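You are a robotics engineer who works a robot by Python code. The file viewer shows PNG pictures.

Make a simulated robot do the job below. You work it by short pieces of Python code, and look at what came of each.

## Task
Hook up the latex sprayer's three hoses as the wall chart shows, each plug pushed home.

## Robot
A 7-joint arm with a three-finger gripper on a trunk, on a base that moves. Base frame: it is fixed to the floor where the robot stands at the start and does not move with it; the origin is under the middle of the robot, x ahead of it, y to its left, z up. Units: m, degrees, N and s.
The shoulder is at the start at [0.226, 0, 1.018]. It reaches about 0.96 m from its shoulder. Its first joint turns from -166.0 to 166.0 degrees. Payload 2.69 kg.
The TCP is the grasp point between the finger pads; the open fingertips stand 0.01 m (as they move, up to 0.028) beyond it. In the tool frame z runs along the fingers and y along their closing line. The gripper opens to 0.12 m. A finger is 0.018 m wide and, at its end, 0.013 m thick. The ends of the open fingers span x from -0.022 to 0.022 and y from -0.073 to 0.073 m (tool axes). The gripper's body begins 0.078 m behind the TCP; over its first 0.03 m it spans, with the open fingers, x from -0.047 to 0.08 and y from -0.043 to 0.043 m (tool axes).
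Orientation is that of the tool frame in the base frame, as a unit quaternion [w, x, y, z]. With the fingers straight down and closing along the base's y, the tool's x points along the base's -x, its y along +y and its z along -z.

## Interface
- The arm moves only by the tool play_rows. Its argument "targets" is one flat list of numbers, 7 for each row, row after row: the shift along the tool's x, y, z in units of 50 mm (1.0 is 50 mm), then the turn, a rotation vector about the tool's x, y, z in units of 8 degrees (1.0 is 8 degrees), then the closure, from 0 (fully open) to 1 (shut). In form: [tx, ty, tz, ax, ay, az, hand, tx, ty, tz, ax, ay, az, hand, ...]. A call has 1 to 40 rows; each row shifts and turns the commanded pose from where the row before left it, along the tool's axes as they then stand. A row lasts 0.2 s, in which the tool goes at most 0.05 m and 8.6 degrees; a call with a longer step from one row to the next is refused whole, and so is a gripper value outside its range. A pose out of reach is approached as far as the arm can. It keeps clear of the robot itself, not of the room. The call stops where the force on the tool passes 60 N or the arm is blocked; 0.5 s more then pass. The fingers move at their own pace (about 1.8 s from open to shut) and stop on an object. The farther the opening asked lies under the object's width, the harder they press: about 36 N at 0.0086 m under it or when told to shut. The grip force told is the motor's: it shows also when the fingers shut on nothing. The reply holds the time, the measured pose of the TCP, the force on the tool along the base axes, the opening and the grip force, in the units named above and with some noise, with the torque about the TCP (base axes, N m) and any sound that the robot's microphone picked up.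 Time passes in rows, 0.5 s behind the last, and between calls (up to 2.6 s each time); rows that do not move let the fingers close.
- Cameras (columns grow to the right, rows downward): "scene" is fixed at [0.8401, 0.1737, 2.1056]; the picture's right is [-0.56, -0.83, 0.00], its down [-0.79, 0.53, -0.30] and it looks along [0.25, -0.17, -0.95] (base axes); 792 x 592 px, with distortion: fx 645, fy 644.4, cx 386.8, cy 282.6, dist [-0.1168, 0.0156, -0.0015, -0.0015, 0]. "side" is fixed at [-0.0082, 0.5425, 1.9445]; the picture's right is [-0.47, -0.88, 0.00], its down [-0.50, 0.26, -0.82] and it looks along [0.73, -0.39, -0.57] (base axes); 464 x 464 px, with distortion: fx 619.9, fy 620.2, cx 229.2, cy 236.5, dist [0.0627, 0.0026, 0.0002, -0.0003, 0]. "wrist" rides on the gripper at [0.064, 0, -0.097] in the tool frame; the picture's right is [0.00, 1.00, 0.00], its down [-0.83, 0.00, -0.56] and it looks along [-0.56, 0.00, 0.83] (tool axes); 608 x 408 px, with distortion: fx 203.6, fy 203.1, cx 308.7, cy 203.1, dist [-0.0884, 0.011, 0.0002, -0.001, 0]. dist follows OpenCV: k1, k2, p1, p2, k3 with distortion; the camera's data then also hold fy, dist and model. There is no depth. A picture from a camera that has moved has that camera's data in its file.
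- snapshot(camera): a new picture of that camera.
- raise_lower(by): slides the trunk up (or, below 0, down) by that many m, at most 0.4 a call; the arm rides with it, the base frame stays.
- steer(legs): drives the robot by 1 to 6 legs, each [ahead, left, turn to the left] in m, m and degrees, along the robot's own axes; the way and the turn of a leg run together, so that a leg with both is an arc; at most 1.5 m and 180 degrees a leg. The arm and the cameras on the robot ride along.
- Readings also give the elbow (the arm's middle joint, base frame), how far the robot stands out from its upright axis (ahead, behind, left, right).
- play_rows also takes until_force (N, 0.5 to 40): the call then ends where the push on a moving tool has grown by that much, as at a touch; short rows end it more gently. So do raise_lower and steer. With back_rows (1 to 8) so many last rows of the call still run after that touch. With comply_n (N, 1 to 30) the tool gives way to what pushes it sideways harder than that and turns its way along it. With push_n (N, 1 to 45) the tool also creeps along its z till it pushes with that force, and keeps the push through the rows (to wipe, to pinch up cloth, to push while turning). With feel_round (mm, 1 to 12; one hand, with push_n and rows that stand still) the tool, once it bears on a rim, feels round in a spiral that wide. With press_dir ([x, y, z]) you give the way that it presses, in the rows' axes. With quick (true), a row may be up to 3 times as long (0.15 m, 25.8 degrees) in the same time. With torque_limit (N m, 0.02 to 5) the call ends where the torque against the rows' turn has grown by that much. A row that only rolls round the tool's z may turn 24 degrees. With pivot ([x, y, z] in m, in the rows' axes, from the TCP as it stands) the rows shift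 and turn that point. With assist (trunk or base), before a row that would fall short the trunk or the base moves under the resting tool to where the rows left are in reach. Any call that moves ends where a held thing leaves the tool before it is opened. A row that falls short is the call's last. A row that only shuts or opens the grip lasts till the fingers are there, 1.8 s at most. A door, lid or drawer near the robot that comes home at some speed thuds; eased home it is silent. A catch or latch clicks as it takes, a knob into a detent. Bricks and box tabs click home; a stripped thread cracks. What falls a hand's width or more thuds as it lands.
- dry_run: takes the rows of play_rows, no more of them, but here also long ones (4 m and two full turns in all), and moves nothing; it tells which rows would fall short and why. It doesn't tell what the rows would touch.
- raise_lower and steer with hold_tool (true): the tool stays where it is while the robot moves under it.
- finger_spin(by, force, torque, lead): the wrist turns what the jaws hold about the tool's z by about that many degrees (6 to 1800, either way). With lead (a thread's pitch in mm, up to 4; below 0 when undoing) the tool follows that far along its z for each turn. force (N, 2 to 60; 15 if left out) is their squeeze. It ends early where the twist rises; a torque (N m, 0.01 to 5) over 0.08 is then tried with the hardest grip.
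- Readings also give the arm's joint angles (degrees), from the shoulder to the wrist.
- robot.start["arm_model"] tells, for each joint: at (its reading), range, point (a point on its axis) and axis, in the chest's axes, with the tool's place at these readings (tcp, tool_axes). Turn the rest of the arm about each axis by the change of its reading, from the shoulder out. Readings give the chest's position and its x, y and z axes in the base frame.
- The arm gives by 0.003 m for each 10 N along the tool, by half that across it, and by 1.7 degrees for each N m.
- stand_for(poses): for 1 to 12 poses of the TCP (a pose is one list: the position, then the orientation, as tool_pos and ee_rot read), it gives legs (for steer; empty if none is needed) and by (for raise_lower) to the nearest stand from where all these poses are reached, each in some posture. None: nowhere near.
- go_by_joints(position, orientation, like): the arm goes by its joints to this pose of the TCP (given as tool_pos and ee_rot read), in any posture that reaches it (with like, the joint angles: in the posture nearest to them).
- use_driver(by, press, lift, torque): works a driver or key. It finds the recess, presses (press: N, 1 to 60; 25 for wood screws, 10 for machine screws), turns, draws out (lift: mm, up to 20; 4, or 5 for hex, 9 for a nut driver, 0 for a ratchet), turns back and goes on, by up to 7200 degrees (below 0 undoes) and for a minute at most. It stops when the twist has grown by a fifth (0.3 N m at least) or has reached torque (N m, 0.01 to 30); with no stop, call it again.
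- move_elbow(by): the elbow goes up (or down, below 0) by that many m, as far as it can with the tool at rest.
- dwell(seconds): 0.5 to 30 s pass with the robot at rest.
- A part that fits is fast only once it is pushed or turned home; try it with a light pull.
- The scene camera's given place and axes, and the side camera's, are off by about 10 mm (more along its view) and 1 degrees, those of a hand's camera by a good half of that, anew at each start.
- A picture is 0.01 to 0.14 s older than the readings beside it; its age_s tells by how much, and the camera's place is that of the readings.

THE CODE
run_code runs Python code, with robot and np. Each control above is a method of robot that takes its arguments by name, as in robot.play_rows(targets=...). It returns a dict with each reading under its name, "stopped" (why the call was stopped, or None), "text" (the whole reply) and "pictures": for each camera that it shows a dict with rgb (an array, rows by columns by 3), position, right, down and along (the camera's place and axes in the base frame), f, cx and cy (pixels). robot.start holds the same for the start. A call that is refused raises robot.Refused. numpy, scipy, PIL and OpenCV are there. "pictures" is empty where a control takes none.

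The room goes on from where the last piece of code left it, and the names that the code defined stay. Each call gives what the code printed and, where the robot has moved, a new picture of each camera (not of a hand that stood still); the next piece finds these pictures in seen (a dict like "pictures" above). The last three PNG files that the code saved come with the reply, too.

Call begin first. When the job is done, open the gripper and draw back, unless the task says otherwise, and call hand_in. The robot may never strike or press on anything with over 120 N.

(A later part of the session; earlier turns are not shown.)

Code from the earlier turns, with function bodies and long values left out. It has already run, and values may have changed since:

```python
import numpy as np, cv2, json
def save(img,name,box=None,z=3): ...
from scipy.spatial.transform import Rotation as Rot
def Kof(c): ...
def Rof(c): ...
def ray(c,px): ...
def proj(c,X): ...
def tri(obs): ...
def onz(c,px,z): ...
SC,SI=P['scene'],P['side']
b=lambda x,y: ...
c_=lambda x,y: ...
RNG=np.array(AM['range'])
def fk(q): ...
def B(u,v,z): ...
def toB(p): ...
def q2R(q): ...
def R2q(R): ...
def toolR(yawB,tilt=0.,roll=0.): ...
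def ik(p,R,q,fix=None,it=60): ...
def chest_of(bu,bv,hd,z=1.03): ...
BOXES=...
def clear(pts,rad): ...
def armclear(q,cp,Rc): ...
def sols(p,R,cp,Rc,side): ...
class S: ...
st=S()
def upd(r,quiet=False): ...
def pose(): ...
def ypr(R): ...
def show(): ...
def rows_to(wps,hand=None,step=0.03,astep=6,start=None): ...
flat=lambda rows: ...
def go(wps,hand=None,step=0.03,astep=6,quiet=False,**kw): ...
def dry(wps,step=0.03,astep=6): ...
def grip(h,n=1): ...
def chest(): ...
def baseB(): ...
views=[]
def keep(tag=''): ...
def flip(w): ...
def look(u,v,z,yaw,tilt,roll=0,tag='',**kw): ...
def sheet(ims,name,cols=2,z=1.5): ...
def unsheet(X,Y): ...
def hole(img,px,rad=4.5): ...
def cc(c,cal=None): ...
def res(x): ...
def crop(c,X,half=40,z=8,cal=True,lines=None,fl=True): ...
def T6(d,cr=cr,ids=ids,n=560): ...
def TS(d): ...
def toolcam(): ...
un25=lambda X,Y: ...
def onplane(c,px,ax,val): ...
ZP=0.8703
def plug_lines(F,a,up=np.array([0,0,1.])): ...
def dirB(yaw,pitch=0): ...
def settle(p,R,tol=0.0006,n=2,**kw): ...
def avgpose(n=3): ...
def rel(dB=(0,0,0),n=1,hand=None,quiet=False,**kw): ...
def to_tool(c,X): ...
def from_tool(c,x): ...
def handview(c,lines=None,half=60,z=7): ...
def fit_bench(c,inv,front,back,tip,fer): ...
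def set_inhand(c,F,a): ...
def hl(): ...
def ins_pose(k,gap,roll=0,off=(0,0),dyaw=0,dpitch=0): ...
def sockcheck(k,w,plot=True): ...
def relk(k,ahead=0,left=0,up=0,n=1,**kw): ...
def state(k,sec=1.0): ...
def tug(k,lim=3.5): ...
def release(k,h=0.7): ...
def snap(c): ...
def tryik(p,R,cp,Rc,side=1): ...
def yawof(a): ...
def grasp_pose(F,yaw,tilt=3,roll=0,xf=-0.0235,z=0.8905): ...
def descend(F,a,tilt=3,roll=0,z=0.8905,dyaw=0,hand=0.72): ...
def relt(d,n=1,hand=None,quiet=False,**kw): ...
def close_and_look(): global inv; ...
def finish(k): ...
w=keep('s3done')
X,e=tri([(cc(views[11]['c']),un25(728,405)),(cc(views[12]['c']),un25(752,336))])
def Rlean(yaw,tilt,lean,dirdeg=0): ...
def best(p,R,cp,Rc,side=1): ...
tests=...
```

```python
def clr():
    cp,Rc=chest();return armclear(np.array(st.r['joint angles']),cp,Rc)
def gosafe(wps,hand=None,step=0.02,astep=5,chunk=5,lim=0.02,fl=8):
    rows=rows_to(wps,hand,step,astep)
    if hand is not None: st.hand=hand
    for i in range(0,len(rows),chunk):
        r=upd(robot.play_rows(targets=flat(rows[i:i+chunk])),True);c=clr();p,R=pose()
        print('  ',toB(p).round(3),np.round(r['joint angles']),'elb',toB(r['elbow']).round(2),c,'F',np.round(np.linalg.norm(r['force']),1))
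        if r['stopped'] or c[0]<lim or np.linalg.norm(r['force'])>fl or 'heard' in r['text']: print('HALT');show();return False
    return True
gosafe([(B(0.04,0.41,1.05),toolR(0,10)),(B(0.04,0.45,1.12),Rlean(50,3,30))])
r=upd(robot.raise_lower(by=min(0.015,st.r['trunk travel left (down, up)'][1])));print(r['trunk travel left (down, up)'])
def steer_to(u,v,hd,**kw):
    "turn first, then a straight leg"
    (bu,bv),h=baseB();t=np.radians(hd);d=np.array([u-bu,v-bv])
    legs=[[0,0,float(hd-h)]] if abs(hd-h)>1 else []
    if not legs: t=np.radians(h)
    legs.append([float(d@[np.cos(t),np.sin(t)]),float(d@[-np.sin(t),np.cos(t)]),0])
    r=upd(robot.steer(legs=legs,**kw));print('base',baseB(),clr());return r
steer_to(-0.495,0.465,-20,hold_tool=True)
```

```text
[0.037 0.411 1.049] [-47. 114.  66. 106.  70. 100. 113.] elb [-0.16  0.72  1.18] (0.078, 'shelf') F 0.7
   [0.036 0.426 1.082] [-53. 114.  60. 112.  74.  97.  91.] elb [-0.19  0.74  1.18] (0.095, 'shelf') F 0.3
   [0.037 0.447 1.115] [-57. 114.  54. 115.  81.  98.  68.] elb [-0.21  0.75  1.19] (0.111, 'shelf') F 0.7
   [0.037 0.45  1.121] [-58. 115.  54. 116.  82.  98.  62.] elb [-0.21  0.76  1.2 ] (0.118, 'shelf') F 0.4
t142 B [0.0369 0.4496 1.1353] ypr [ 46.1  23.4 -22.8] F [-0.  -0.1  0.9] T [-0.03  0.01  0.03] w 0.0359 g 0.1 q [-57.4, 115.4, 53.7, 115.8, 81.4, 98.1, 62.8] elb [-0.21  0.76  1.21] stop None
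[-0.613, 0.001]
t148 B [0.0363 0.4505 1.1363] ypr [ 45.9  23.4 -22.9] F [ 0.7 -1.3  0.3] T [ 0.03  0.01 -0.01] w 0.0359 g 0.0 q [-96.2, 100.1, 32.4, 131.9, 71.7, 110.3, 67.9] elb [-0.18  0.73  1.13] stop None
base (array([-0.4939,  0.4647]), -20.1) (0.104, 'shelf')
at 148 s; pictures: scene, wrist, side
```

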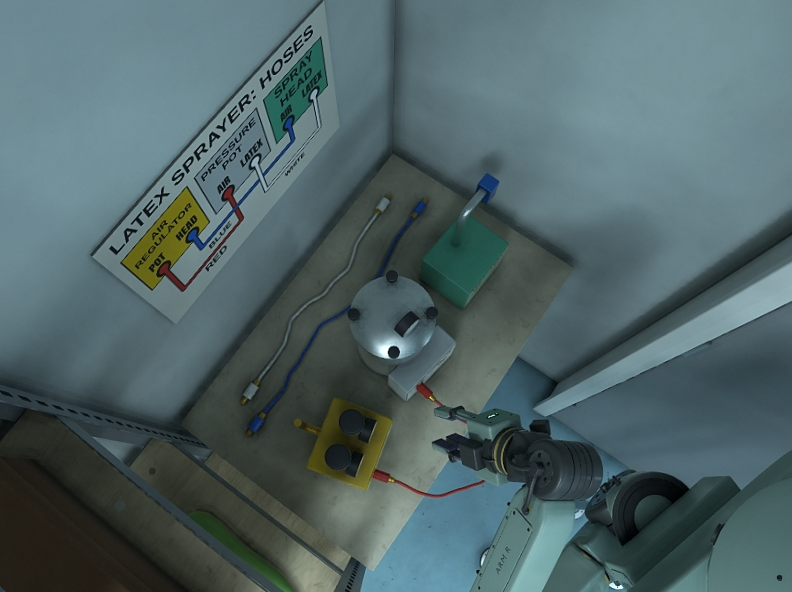

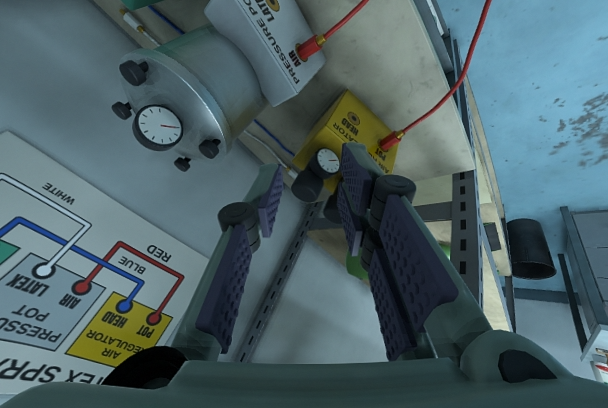

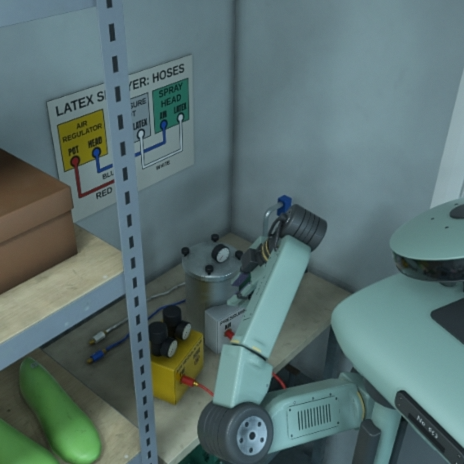

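```python
r=upd(robot.move_elbow(by=0.07));print(clr())
ok=gosafe([(B(0.17,0.54,1.14),Rlean(80,3,30)),(B(0.30,0.57,1.11),Rlean(90,3,18))],chunk=4)
avgpose(1);w=keep('over');save(flip(w),'a.png',None,2.5)
```

```text
t149 B [0.0363 0.4498 1.1361] ypr [ 46.   23.5 -22.7] F [-0.6  0.6  0.3] T [-0.04 -0.02 -0.01] w 0.0359 g 0.0 q [-110.8, 110.0, 36.2, 131.6, 65.3, 94.5, 74.3] elb [-0.26  0.72  1.19] stop None
(0.162, 'shelf')
   [0.096 0.492 1.139] [-109.  110.   45.  123.   71.   92.   70.] elb [-0.25  0.72  1.18] (0.123, 'shelf') F 0.7
   [0.154 0.531 1.136] [-104.  109.   52.  113.   77.   92.   64.] elb [-0.22  0.72  1.18] (0.079, 'shelf') F 1.7
   [0.227 0.555 1.125] [-94. 112.  62.  97.  79.  93.  65.] elb [-0.16  0.7   1.19] (0.042, 'shelf') F 1.1
   [0.299 0.571 1.108] [-80. 113.  72.  75.  80.  96.  69.] elb [-0.09  0.66  1.19] (0.036, 'shelf') F 0.9
at 155 s; pictures: scene, wrist, side, a.png
```

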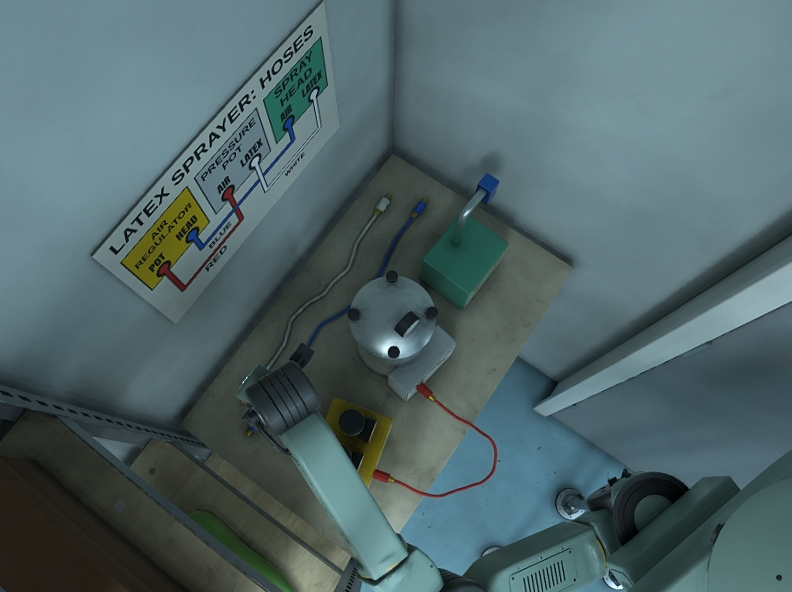

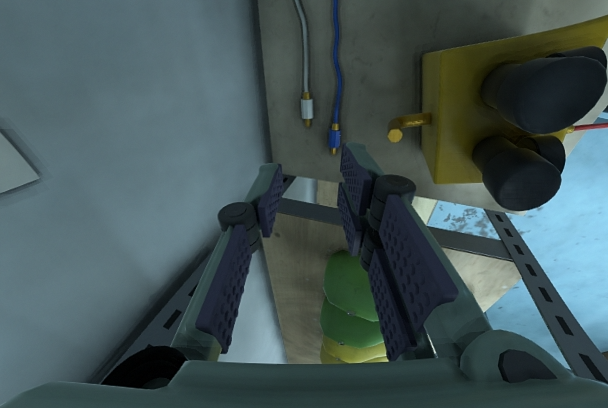

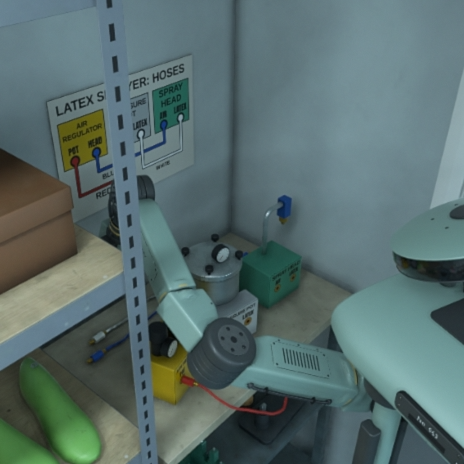

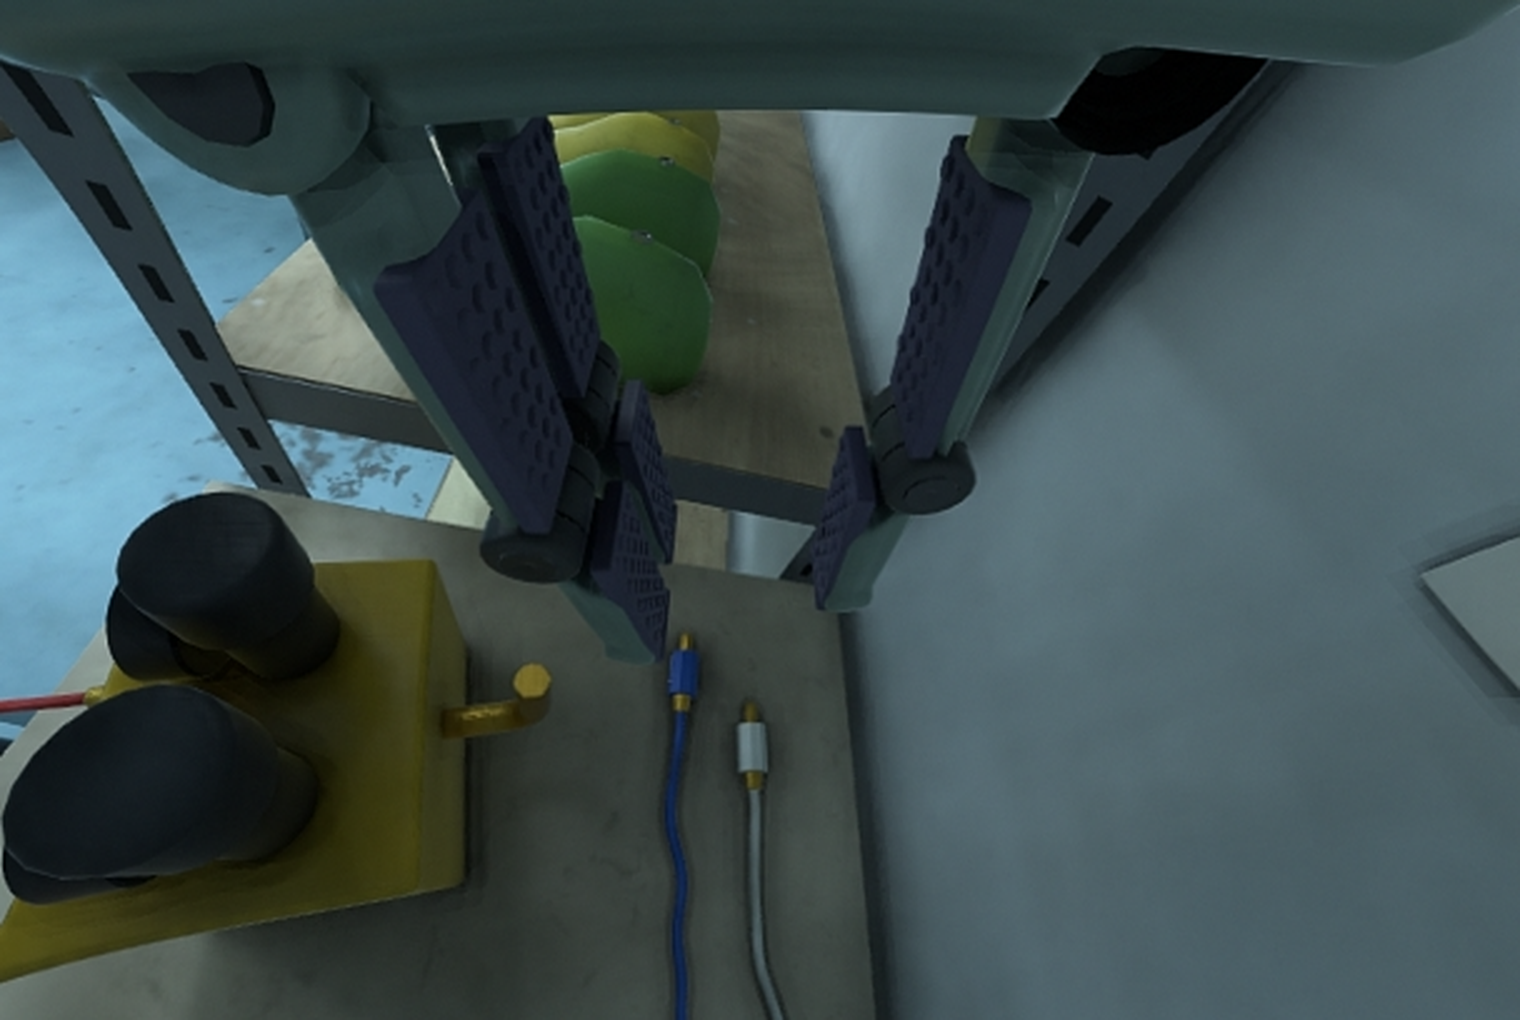

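```python
c2=cc(w)
for k,p in {'bl tip':(686,636),'bl fer':(681,710),'wh tip':(751,703),'wh fer':(755,788)}.items(): print(k,toB(onz(c2,un25(*p),ZP)))
for p in [(840,625),(875,1000),(680,566),(205,482)]: print('edge',toB(onz(c2,un25(*p),0.862)))
X,e=tri([(c2,un25(532,681)),(cc(views[2]['c']),unsheet(1381,143))]);print('pipe top',toB(X),e)
X,e=tri([(c2,un25(532,681)),(SC,b(383,849))]);print('pipe top',toB(X),e)
for p in [(430,561),(416,890)]: print('reg back',toB(onz(c2,un25(*p),0.971)))
print('knobs',toB(onz(c2,un25(200,560),1.05)),toB(onz(c2,un25(115,780),1.05)))
X,e=tri([(c2,un25(238,367)),(cc(views[11]['c']),un25(727,241))]);print('shelf corner',toB(X),e)
```

```text
bl tip [0.3306 0.6461 0.8703]
bl fer [0.3307 0.5967 0.8703]
wh tip [0.3768 0.6053 0.8703]
wh fer [0.3791 0.554  0.8703]
edge [0.453 0.674 0.862]
edge [0.4517 0.4448 0.862 ]
edge [0.3237 0.7042 0.862 ]
edge [-0.002   0.7056  0.862 ]
pipe top [0.2499 0.5732 0.9802] [0.0002625457239001384, 0.00026254572390026437]
pipe top [0.2525 0.5763 0.9778] [0.0038025912982354673, 0.0038025912982355458]
reg back [0.194  0.6222 0.971 ]
reg back [0.2265 0.5009 0.971 ]
knobs [0.1648 0.5718 1.05  ] [0.1753 0.5192 1.05  ]
shelf corner [0.0427 0.7321 0.9507] [0.000249749907813572, 0.00024974990781376677]
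at 155 s; pictures: none, as the robot has not moved
```

```python
BOXES['pipe']=([0.2,0.56,0.86],[0.26,0.585,0.985]);BOXES['back']=([0.455,-1,0],[2,3,3])
F=B(0.3306,0.632,ZP);a=dirB(90)
pg,Rg,zz=grasp_pose(F,90,3,-2)
ok=gosafe([(pg+[0,0,0.15],Rlean(90,3,6)),(pg+[0,0,0.04],Rg)],chunk=3,lim=0.012)
avgpose(2);show()
w=keep('bl1')
a1,inv=crop(w,F-a*0.012,50,8,lines=plug_lines(F,a));a2,_=crop(w,F-a*0.012,50,8)
sheet([a2,a1],'a.png',2,1)
lift=[(B(0.33,0.60,1.08),Rlean(90,3,15)),(B(0.33,0.59,1.25),Rlean(90,10,45)),(B(0.33,0.58,1.42),Rlean(90,15,70)),(B(0.31,0.57,1.55),Rlean(90,20,90))]
dry(lift,0.04,7)
```

```text
[0.32  0.591 1.068] [-74. 111.  78.  65.  81. 100.  75.] elb [-0.06  0.64  1.17] (0.038, 'shelf') F 0.7
   [0.333 0.604 1.024] [-69. 108.  82.  58.  82. 101.  80.] elb [-0.03  0.63  1.15] (0.044, 'shelf') F 0.4
   [0.334 0.606 0.967] [-70. 104.  85.  60.  84.  99.  78.] elb [-0.03  0.63  1.13] (0.036, 'shelf') F 0.4
   [0.335 0.605 0.932] [-70. 101.  87.  62.  85.  97.  78.] elb [-0.03  0.64  1.11] (0.024, 'regtop') F 0.3
t160 B [0.3347 0.6056 0.9315] ypr [89.8  3.2 -2.1] F [-1.2  0.  -0.1] T [ 0.01 -0.    0.03] w 0.0359 g 0.0 q [-69.7, 101.4, 86.6, 61.6, 85.1, 97.0, 77.7] elb [-0.03  0.64  1.11] stop None
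   > mean force: [0.07, -0.69, -0.27]
every row is in reach
at 160 s; pictures: scene, wrist, side, a.png
```

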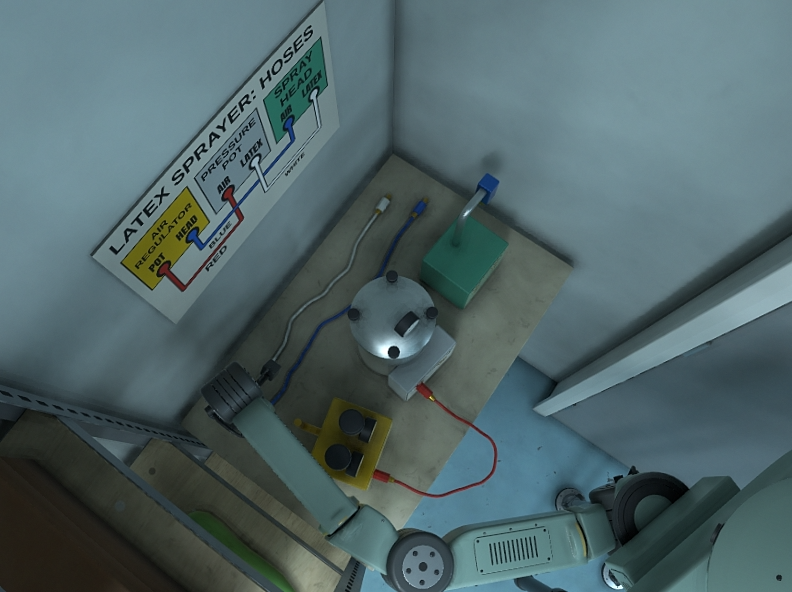

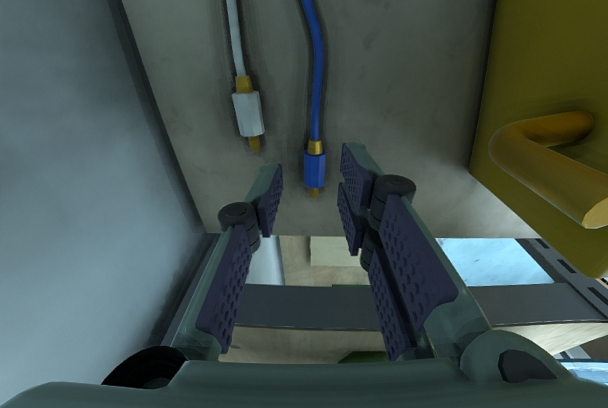

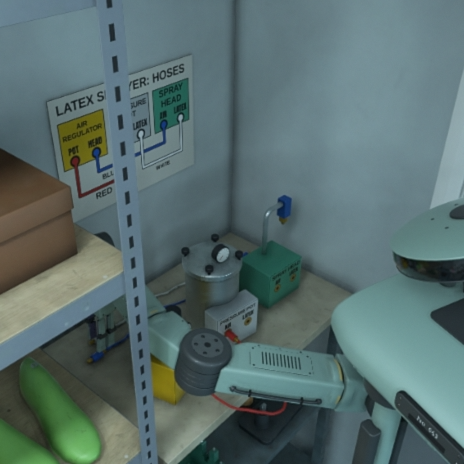

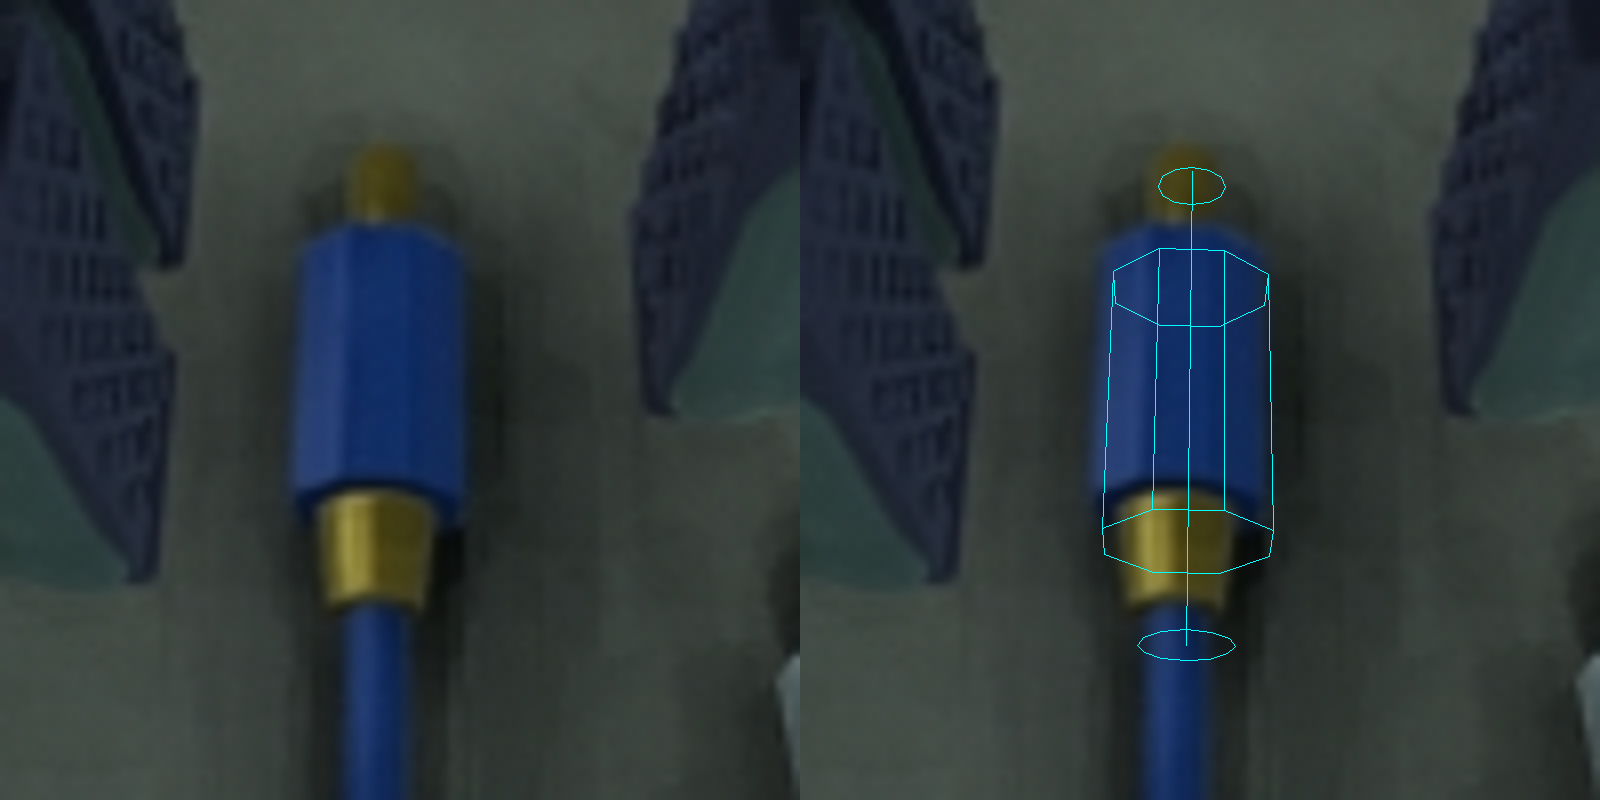

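```python
F,a=fit_bench(w,inv,(385,224),(380,478),(384,165),(374,608))
r=upd(robot.move_elbow(by=0.08));print(clr())
if clr()[0]>0.03:
    w=descend(F,a,roll=-2,z=0.891);print(clr())
    a1,inv=crop(w,F-a*0.012,60,7,lines=plug_lines(F,a));sheet([a1],'a.png',1,1)
```

```text
F [0.3297 0.6348 0.8703] yaw 89.67252026869004 len 0.027806163136398804
t161 B [0.3349 0.6055 0.9316] ypr [89.8  3.2 -2.1] F [-0.3 -0.8 -0.3] T [-0.02 -0.02 -0.01] w 0.0359 g 0.1 q [-66.8, 116.5, 114.0, 61.8, 58.7, 82.1, 82.5] elb [-0.03  0.61  1.19] stop None
(0.047, 'pipe')
t166 B [0.3304 0.6099 0.8905] ypr [89.9  2.9 -1.9] F [-0.3 -0.6 -0.3] T [-0.01  0.01 -0.01] w 0.0339 g 0.0 q [-69.7, 110.3, 108.4, 64.7, 66.9, 81.8, 79.6] elb [-0.03  0.63  1.15] stop None
   > joints allow a turn about the tool's z of: [90.0, -260.0]
F in tool [-0.0219  0.0024  0.0211]
(0.024, 'pipe')
at 166 s; pictures: scene, wrist, side, a.png
```

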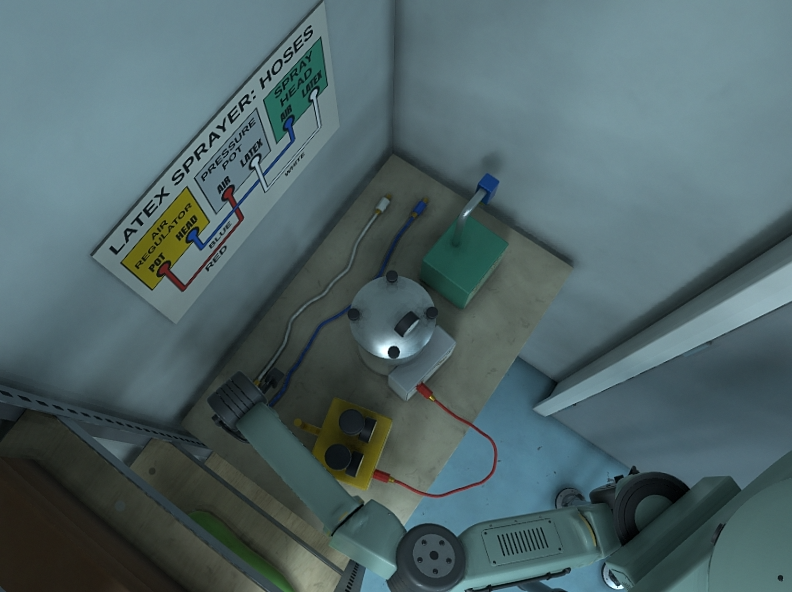

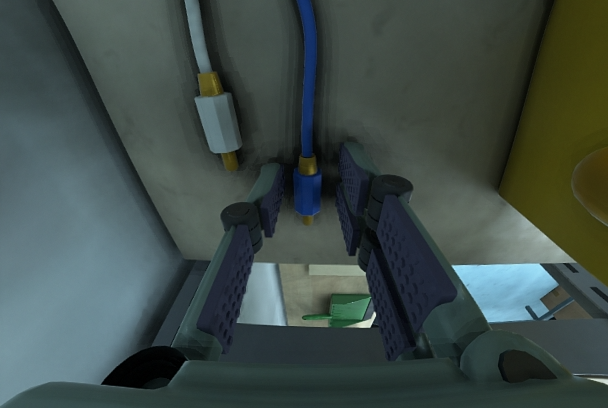

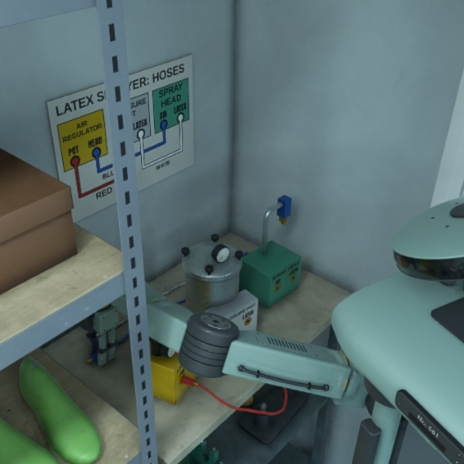

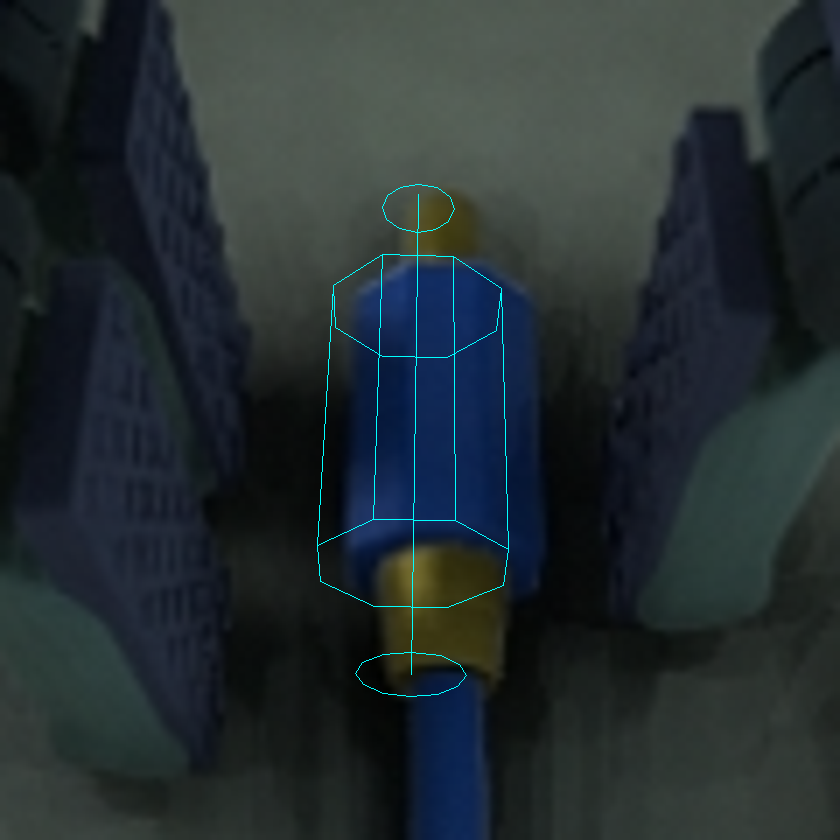

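```python
relt((0.0012,-0.002,0.0))
wc=close_and_look()
```

```text
t167 B [0.3332 0.6105 0.892 ] ypr [89.9  2.9 -1.9] F [ 0.1 -0.1  0. ] T [ 0.02 -0.02  0.01] w 0.0339 g 0.1 q [-69.3, 110.2, 108.4, 64.2, 66.9, 81.9, 79.7] elb [-0.03  0.63  1.15] stop None
   > joints allow a turn about the tool's z of: [90.0, -260.0]
t168 B [0.3332 0.6106 0.8919] ypr [89.9  2.9 -1.9] F [-0.   0.4 -0.1] T [-0.02 -0.02  0.  ] w 0.0196 g 0.1 q [-69.3, 110.2, 108.4, 64.2, 66.9, 82.0, 79.8] elb [-0.03  0.63  1.15] stop None
   > mean force: [0.11, 0.04, -0.17]
   > joints allow a turn about the tool's z of: [90.0, -260.0]
t169 B [0.3332 0.6106 0.8919] ypr [89.7  2.8 -2. ] F [ 0.3 -0.4  0.2] T [0.01 0.02 0.  ] w 0.0168 g 35.7 q [-69.3, 110.1, 108.4, 64.2, 66.9, 82.0, 80.0] elb [-0.03  0.63  1.15] stop None
   > mean force: [-0.08, 0.32, -0.04]
   > joints allow a turn about the tool's z of: [90.0, -260.0]
at 170 s; pictures: scene, wrist, side, a.png
```

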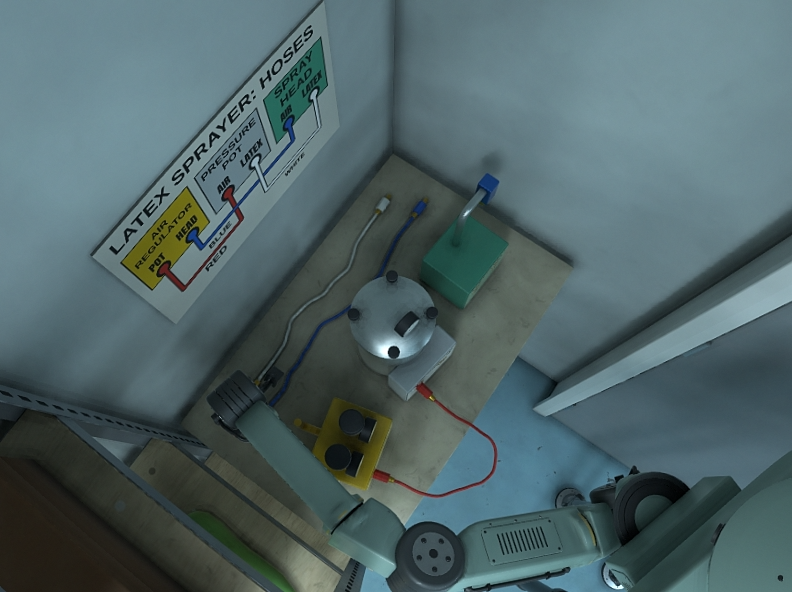

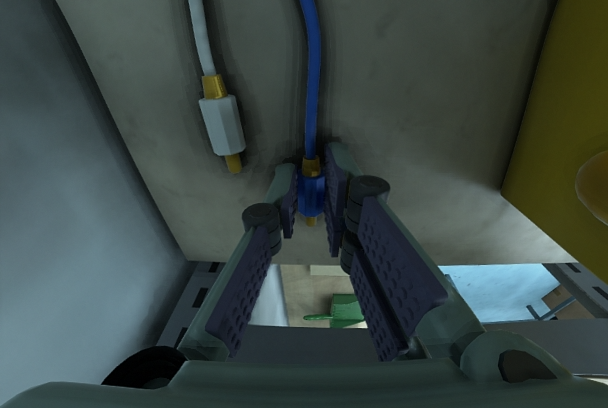

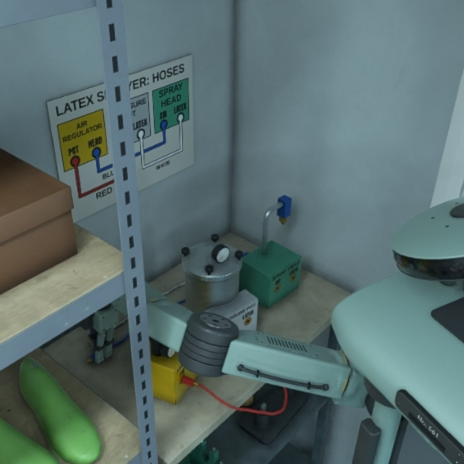

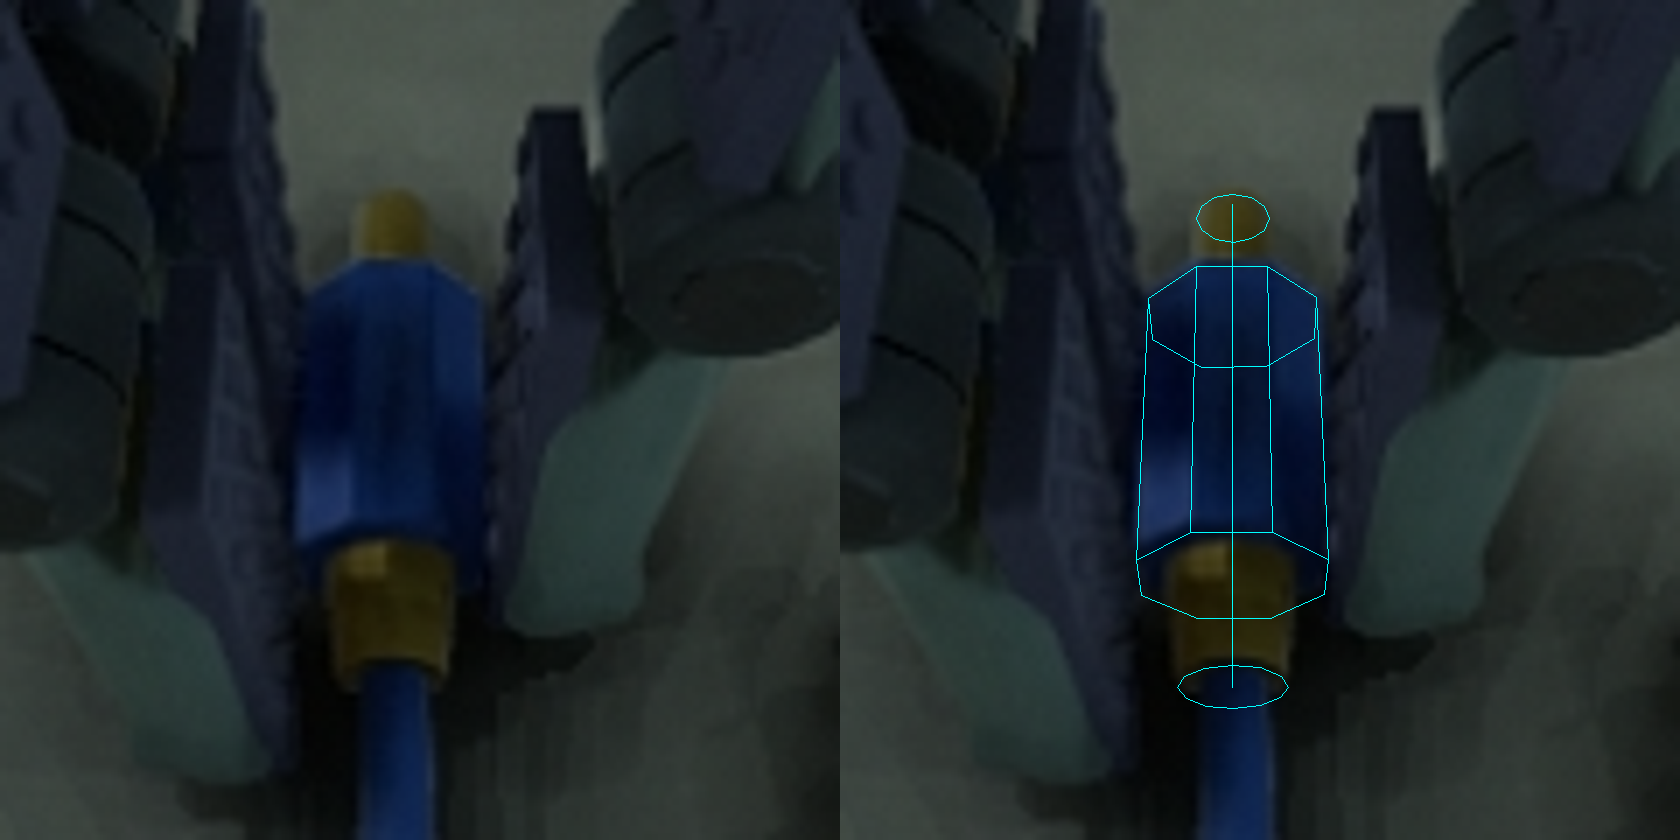

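```python
Fh,ah=fit_bench(wc,inv,(394,260),(394,526),(392,213),(392,680));set_inhand(wc,Fh,ah)
lift=[(B(0.335,0.605,0.97),Rlean(90,3,4)),(B(0.335,0.60,1.08),Rlean(90,3,15)),(B(0.335,0.59,1.25),Rlean(90,10,45))]
ok=gosafe(lift,chunk=4,lim=0.015,fl=4)
```

```text
F [0.3306 0.635  0.8703] yaw 90.0325727840144 len 0.02830570155786993
in hand [-0.0222  0.002   0.0218] [-0.9987  0.0072  0.05  ]
   [0.335 0.603 0.969] [-69. 113. 101.  61.  68.  89.  80.] elb [-0.04  0.62  1.18] (0.049, 'shelf') F 0.8
   [0.334 0.598 1.041] [-74. 113.  87.  64.  76.  92.  77.] elb [-0.06  0.63  1.18] (0.042, 'shelf') F 0.7
   [0.335 0.595 1.115] [-77. 114.  75.  68.  83.  92.  73.] elb [-0.08  0.65  1.19] (0.039, 'shelf') F 0.5
   [0.335 0.59  1.195] [-80. 114.  64.  73.  93.  91.  69.] elb [-0.09  0.66  1.2 ] (0.039, 'shelf') F 1.0
   [0.336 0.585 1.248] [-80. 114.  58.  77. 100.  88.  66.] elb [-0.1   0.66  1.2 ] (0.043, 'shelf') F 0.7
at 176 s; pictures: scene, wrist, side
```

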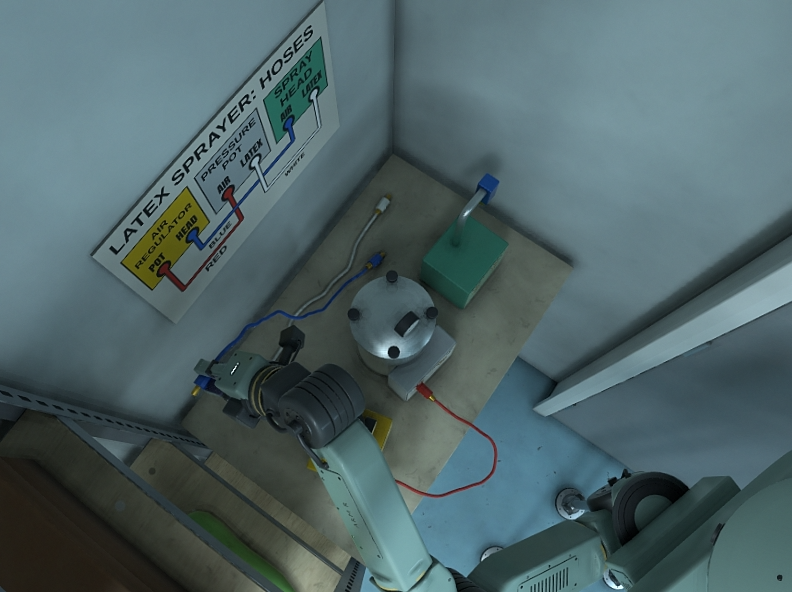

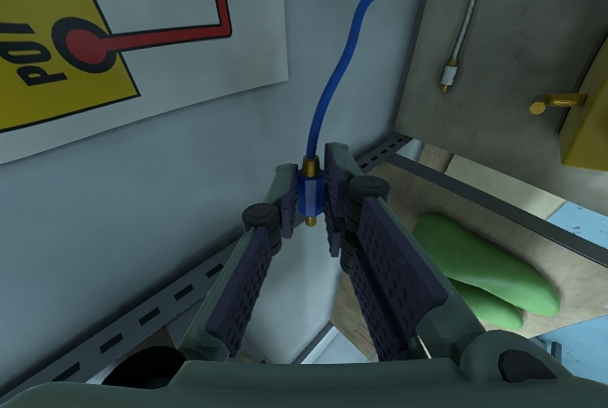

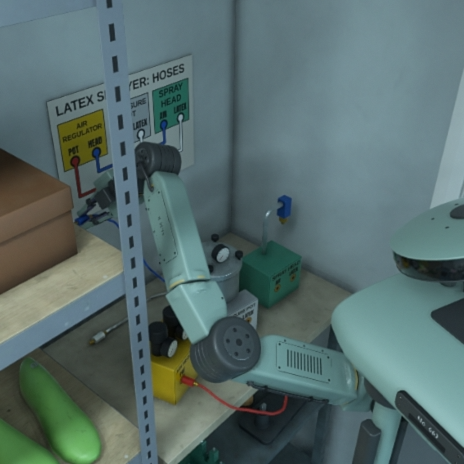

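```python
lift=[(B(0.335,0.595,1.42),Rlean(90,15,70)),(B(0.33,0.60,1.54),Rlean(90,20,88))]
dry(lift,0.04,7)
ok=gosafe(lift,chunk=4,lim=0.015,fl=4)
r=upd(robot.dwell(seconds=4))
sc=snap('scene');si=snap('side');save(sc['rgb'],'a.png',(120,200,440,480),3);save(si['rgb'],'b.png',(40,0,340,400),3)
```

```text
every row is in reach
   [0.335 0.591 1.325] [-78. 113.  50.  75. 109.  87.  65.] elb [-0.09  0.65  1.2 ] (0.048, 'shelf') F 0.2
   [0.334 0.597 1.402] [-77. 116.  45.  71. 117.  83.  65.] elb [-0.09  0.64  1.21] (0.057, 'shelf') F 1.8
   [0.329 0.6   1.472] [-74. 118.  41.  67. 125.  79.  64.] elb [-0.08  0.62  1.23] (0.065, 'shelf') F 0.8
   [0.33  0.603 1.54 ] [-69. 121.  39.  61. 135.  73.  63.] elb [-0.07  0.6   1.24] (0.08, 'shelf') F 1.0
t185 B [0.3283 0.6029 1.5405] ypr [ 94.5  15.5 -88.1] F [ 0.1  0.1 -0.5] T [ 0.05 -0.02  0.02] w 0.0168 g 35.7 q [-69.0, 120.5, 38.7, 61.0, 135.1, 72.6, 62.8] elb [-0.07  0.6   1.24] stop None
   > mean force: [-0.05, -0.04, -0.51]
at 185 s; pictures: scene, wrist, side, a.png, b.png
```

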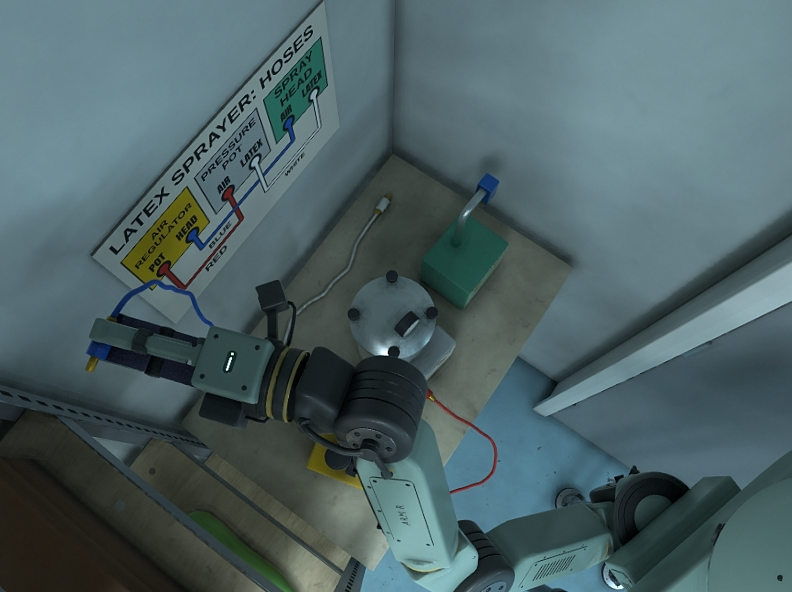

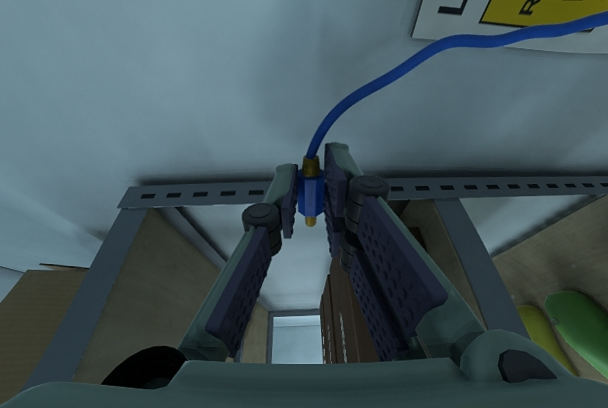

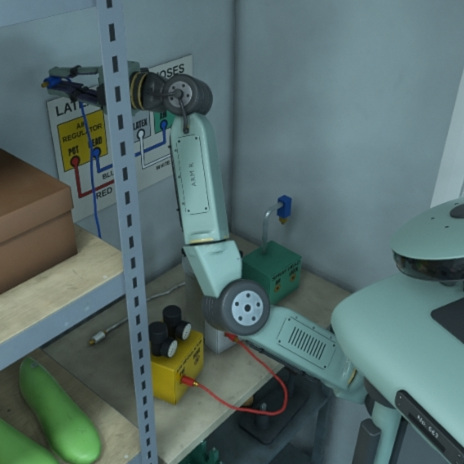

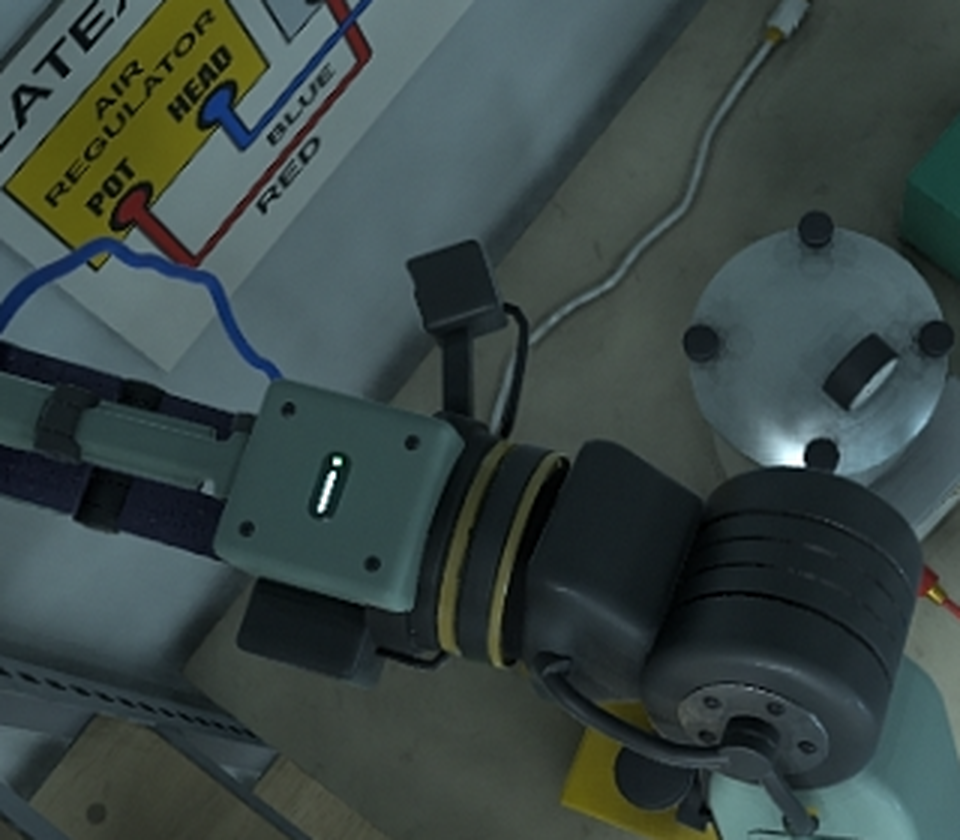

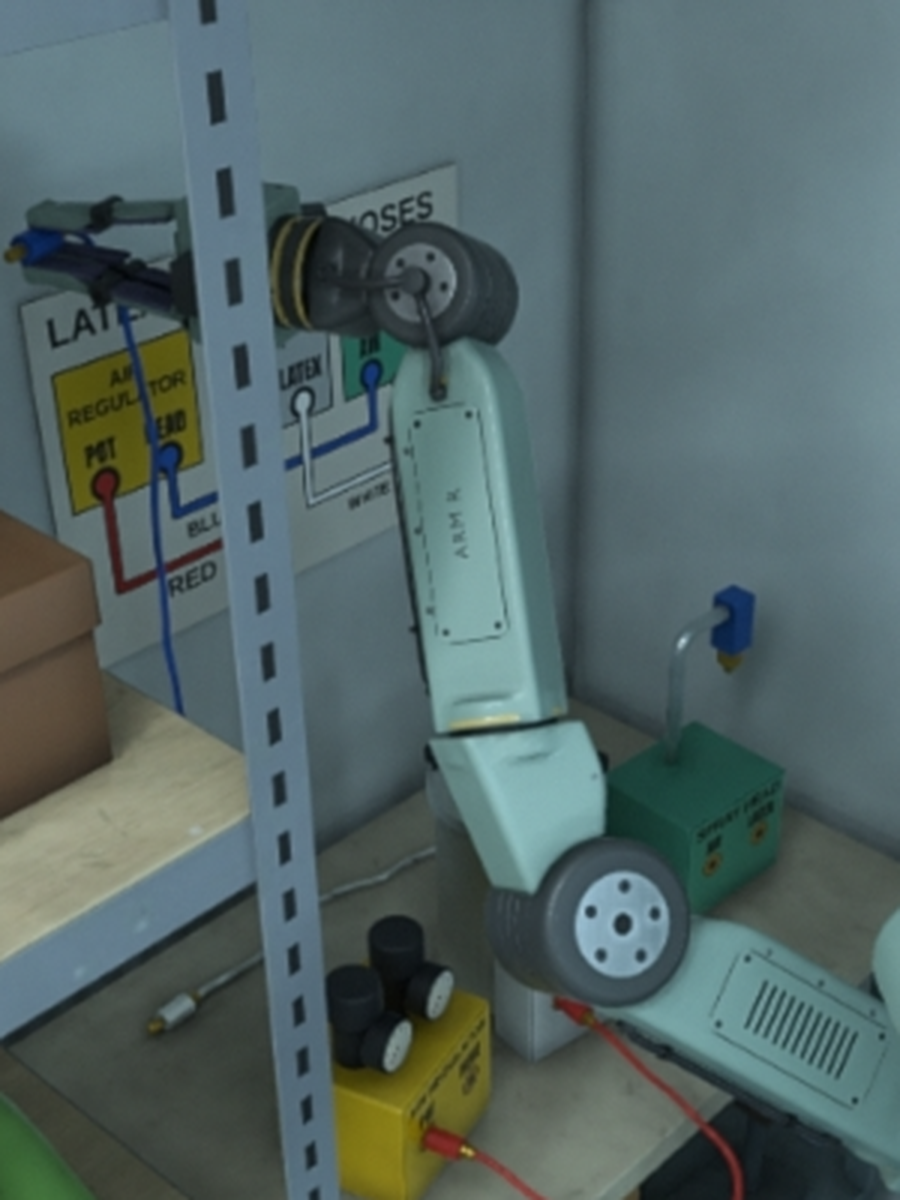

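```python
lift=[(B(0.30,0.54,1.61),Rlean(90,15,98))]
dry(lift,0.04,7)
ok=gosafe(lift,step=0.01,astep=2,chunk=12,lim=0.015,fl=4)
r=upd(robot.dwell(seconds=4))
sc=snap('scene');si=snap('side');save(sc['rgb'],'a.png',(120,200,440,480),3);save(si['rgb'],'b.png',(40,0,340,400),3)
```

```text
every row is in reach
   [0.303 0.539 1.611] [-65. 124.  35.  60. 138.  68.  60.] elb [-0.07  0.57  1.26] (0.101, 'shelf') F 0.7
t194 B [0.3029 0.5398 1.6099] ypr [ -89.4 -165.7  -82.2] F [ 0.1 -0.1 -1.1] T [ 0.06  0.02 -0.04] w 0.0168 g 36.2 q [-64.8, 124.1, 35.1, 60.6, 138.2, 68.5, 60.4] elb [-0.07  0.57  1.26] stop None
   > mean force: [0.11, -0.09, -0.56]
at 194 s; pictures: scene, wrist, side, a.png, b.png
```

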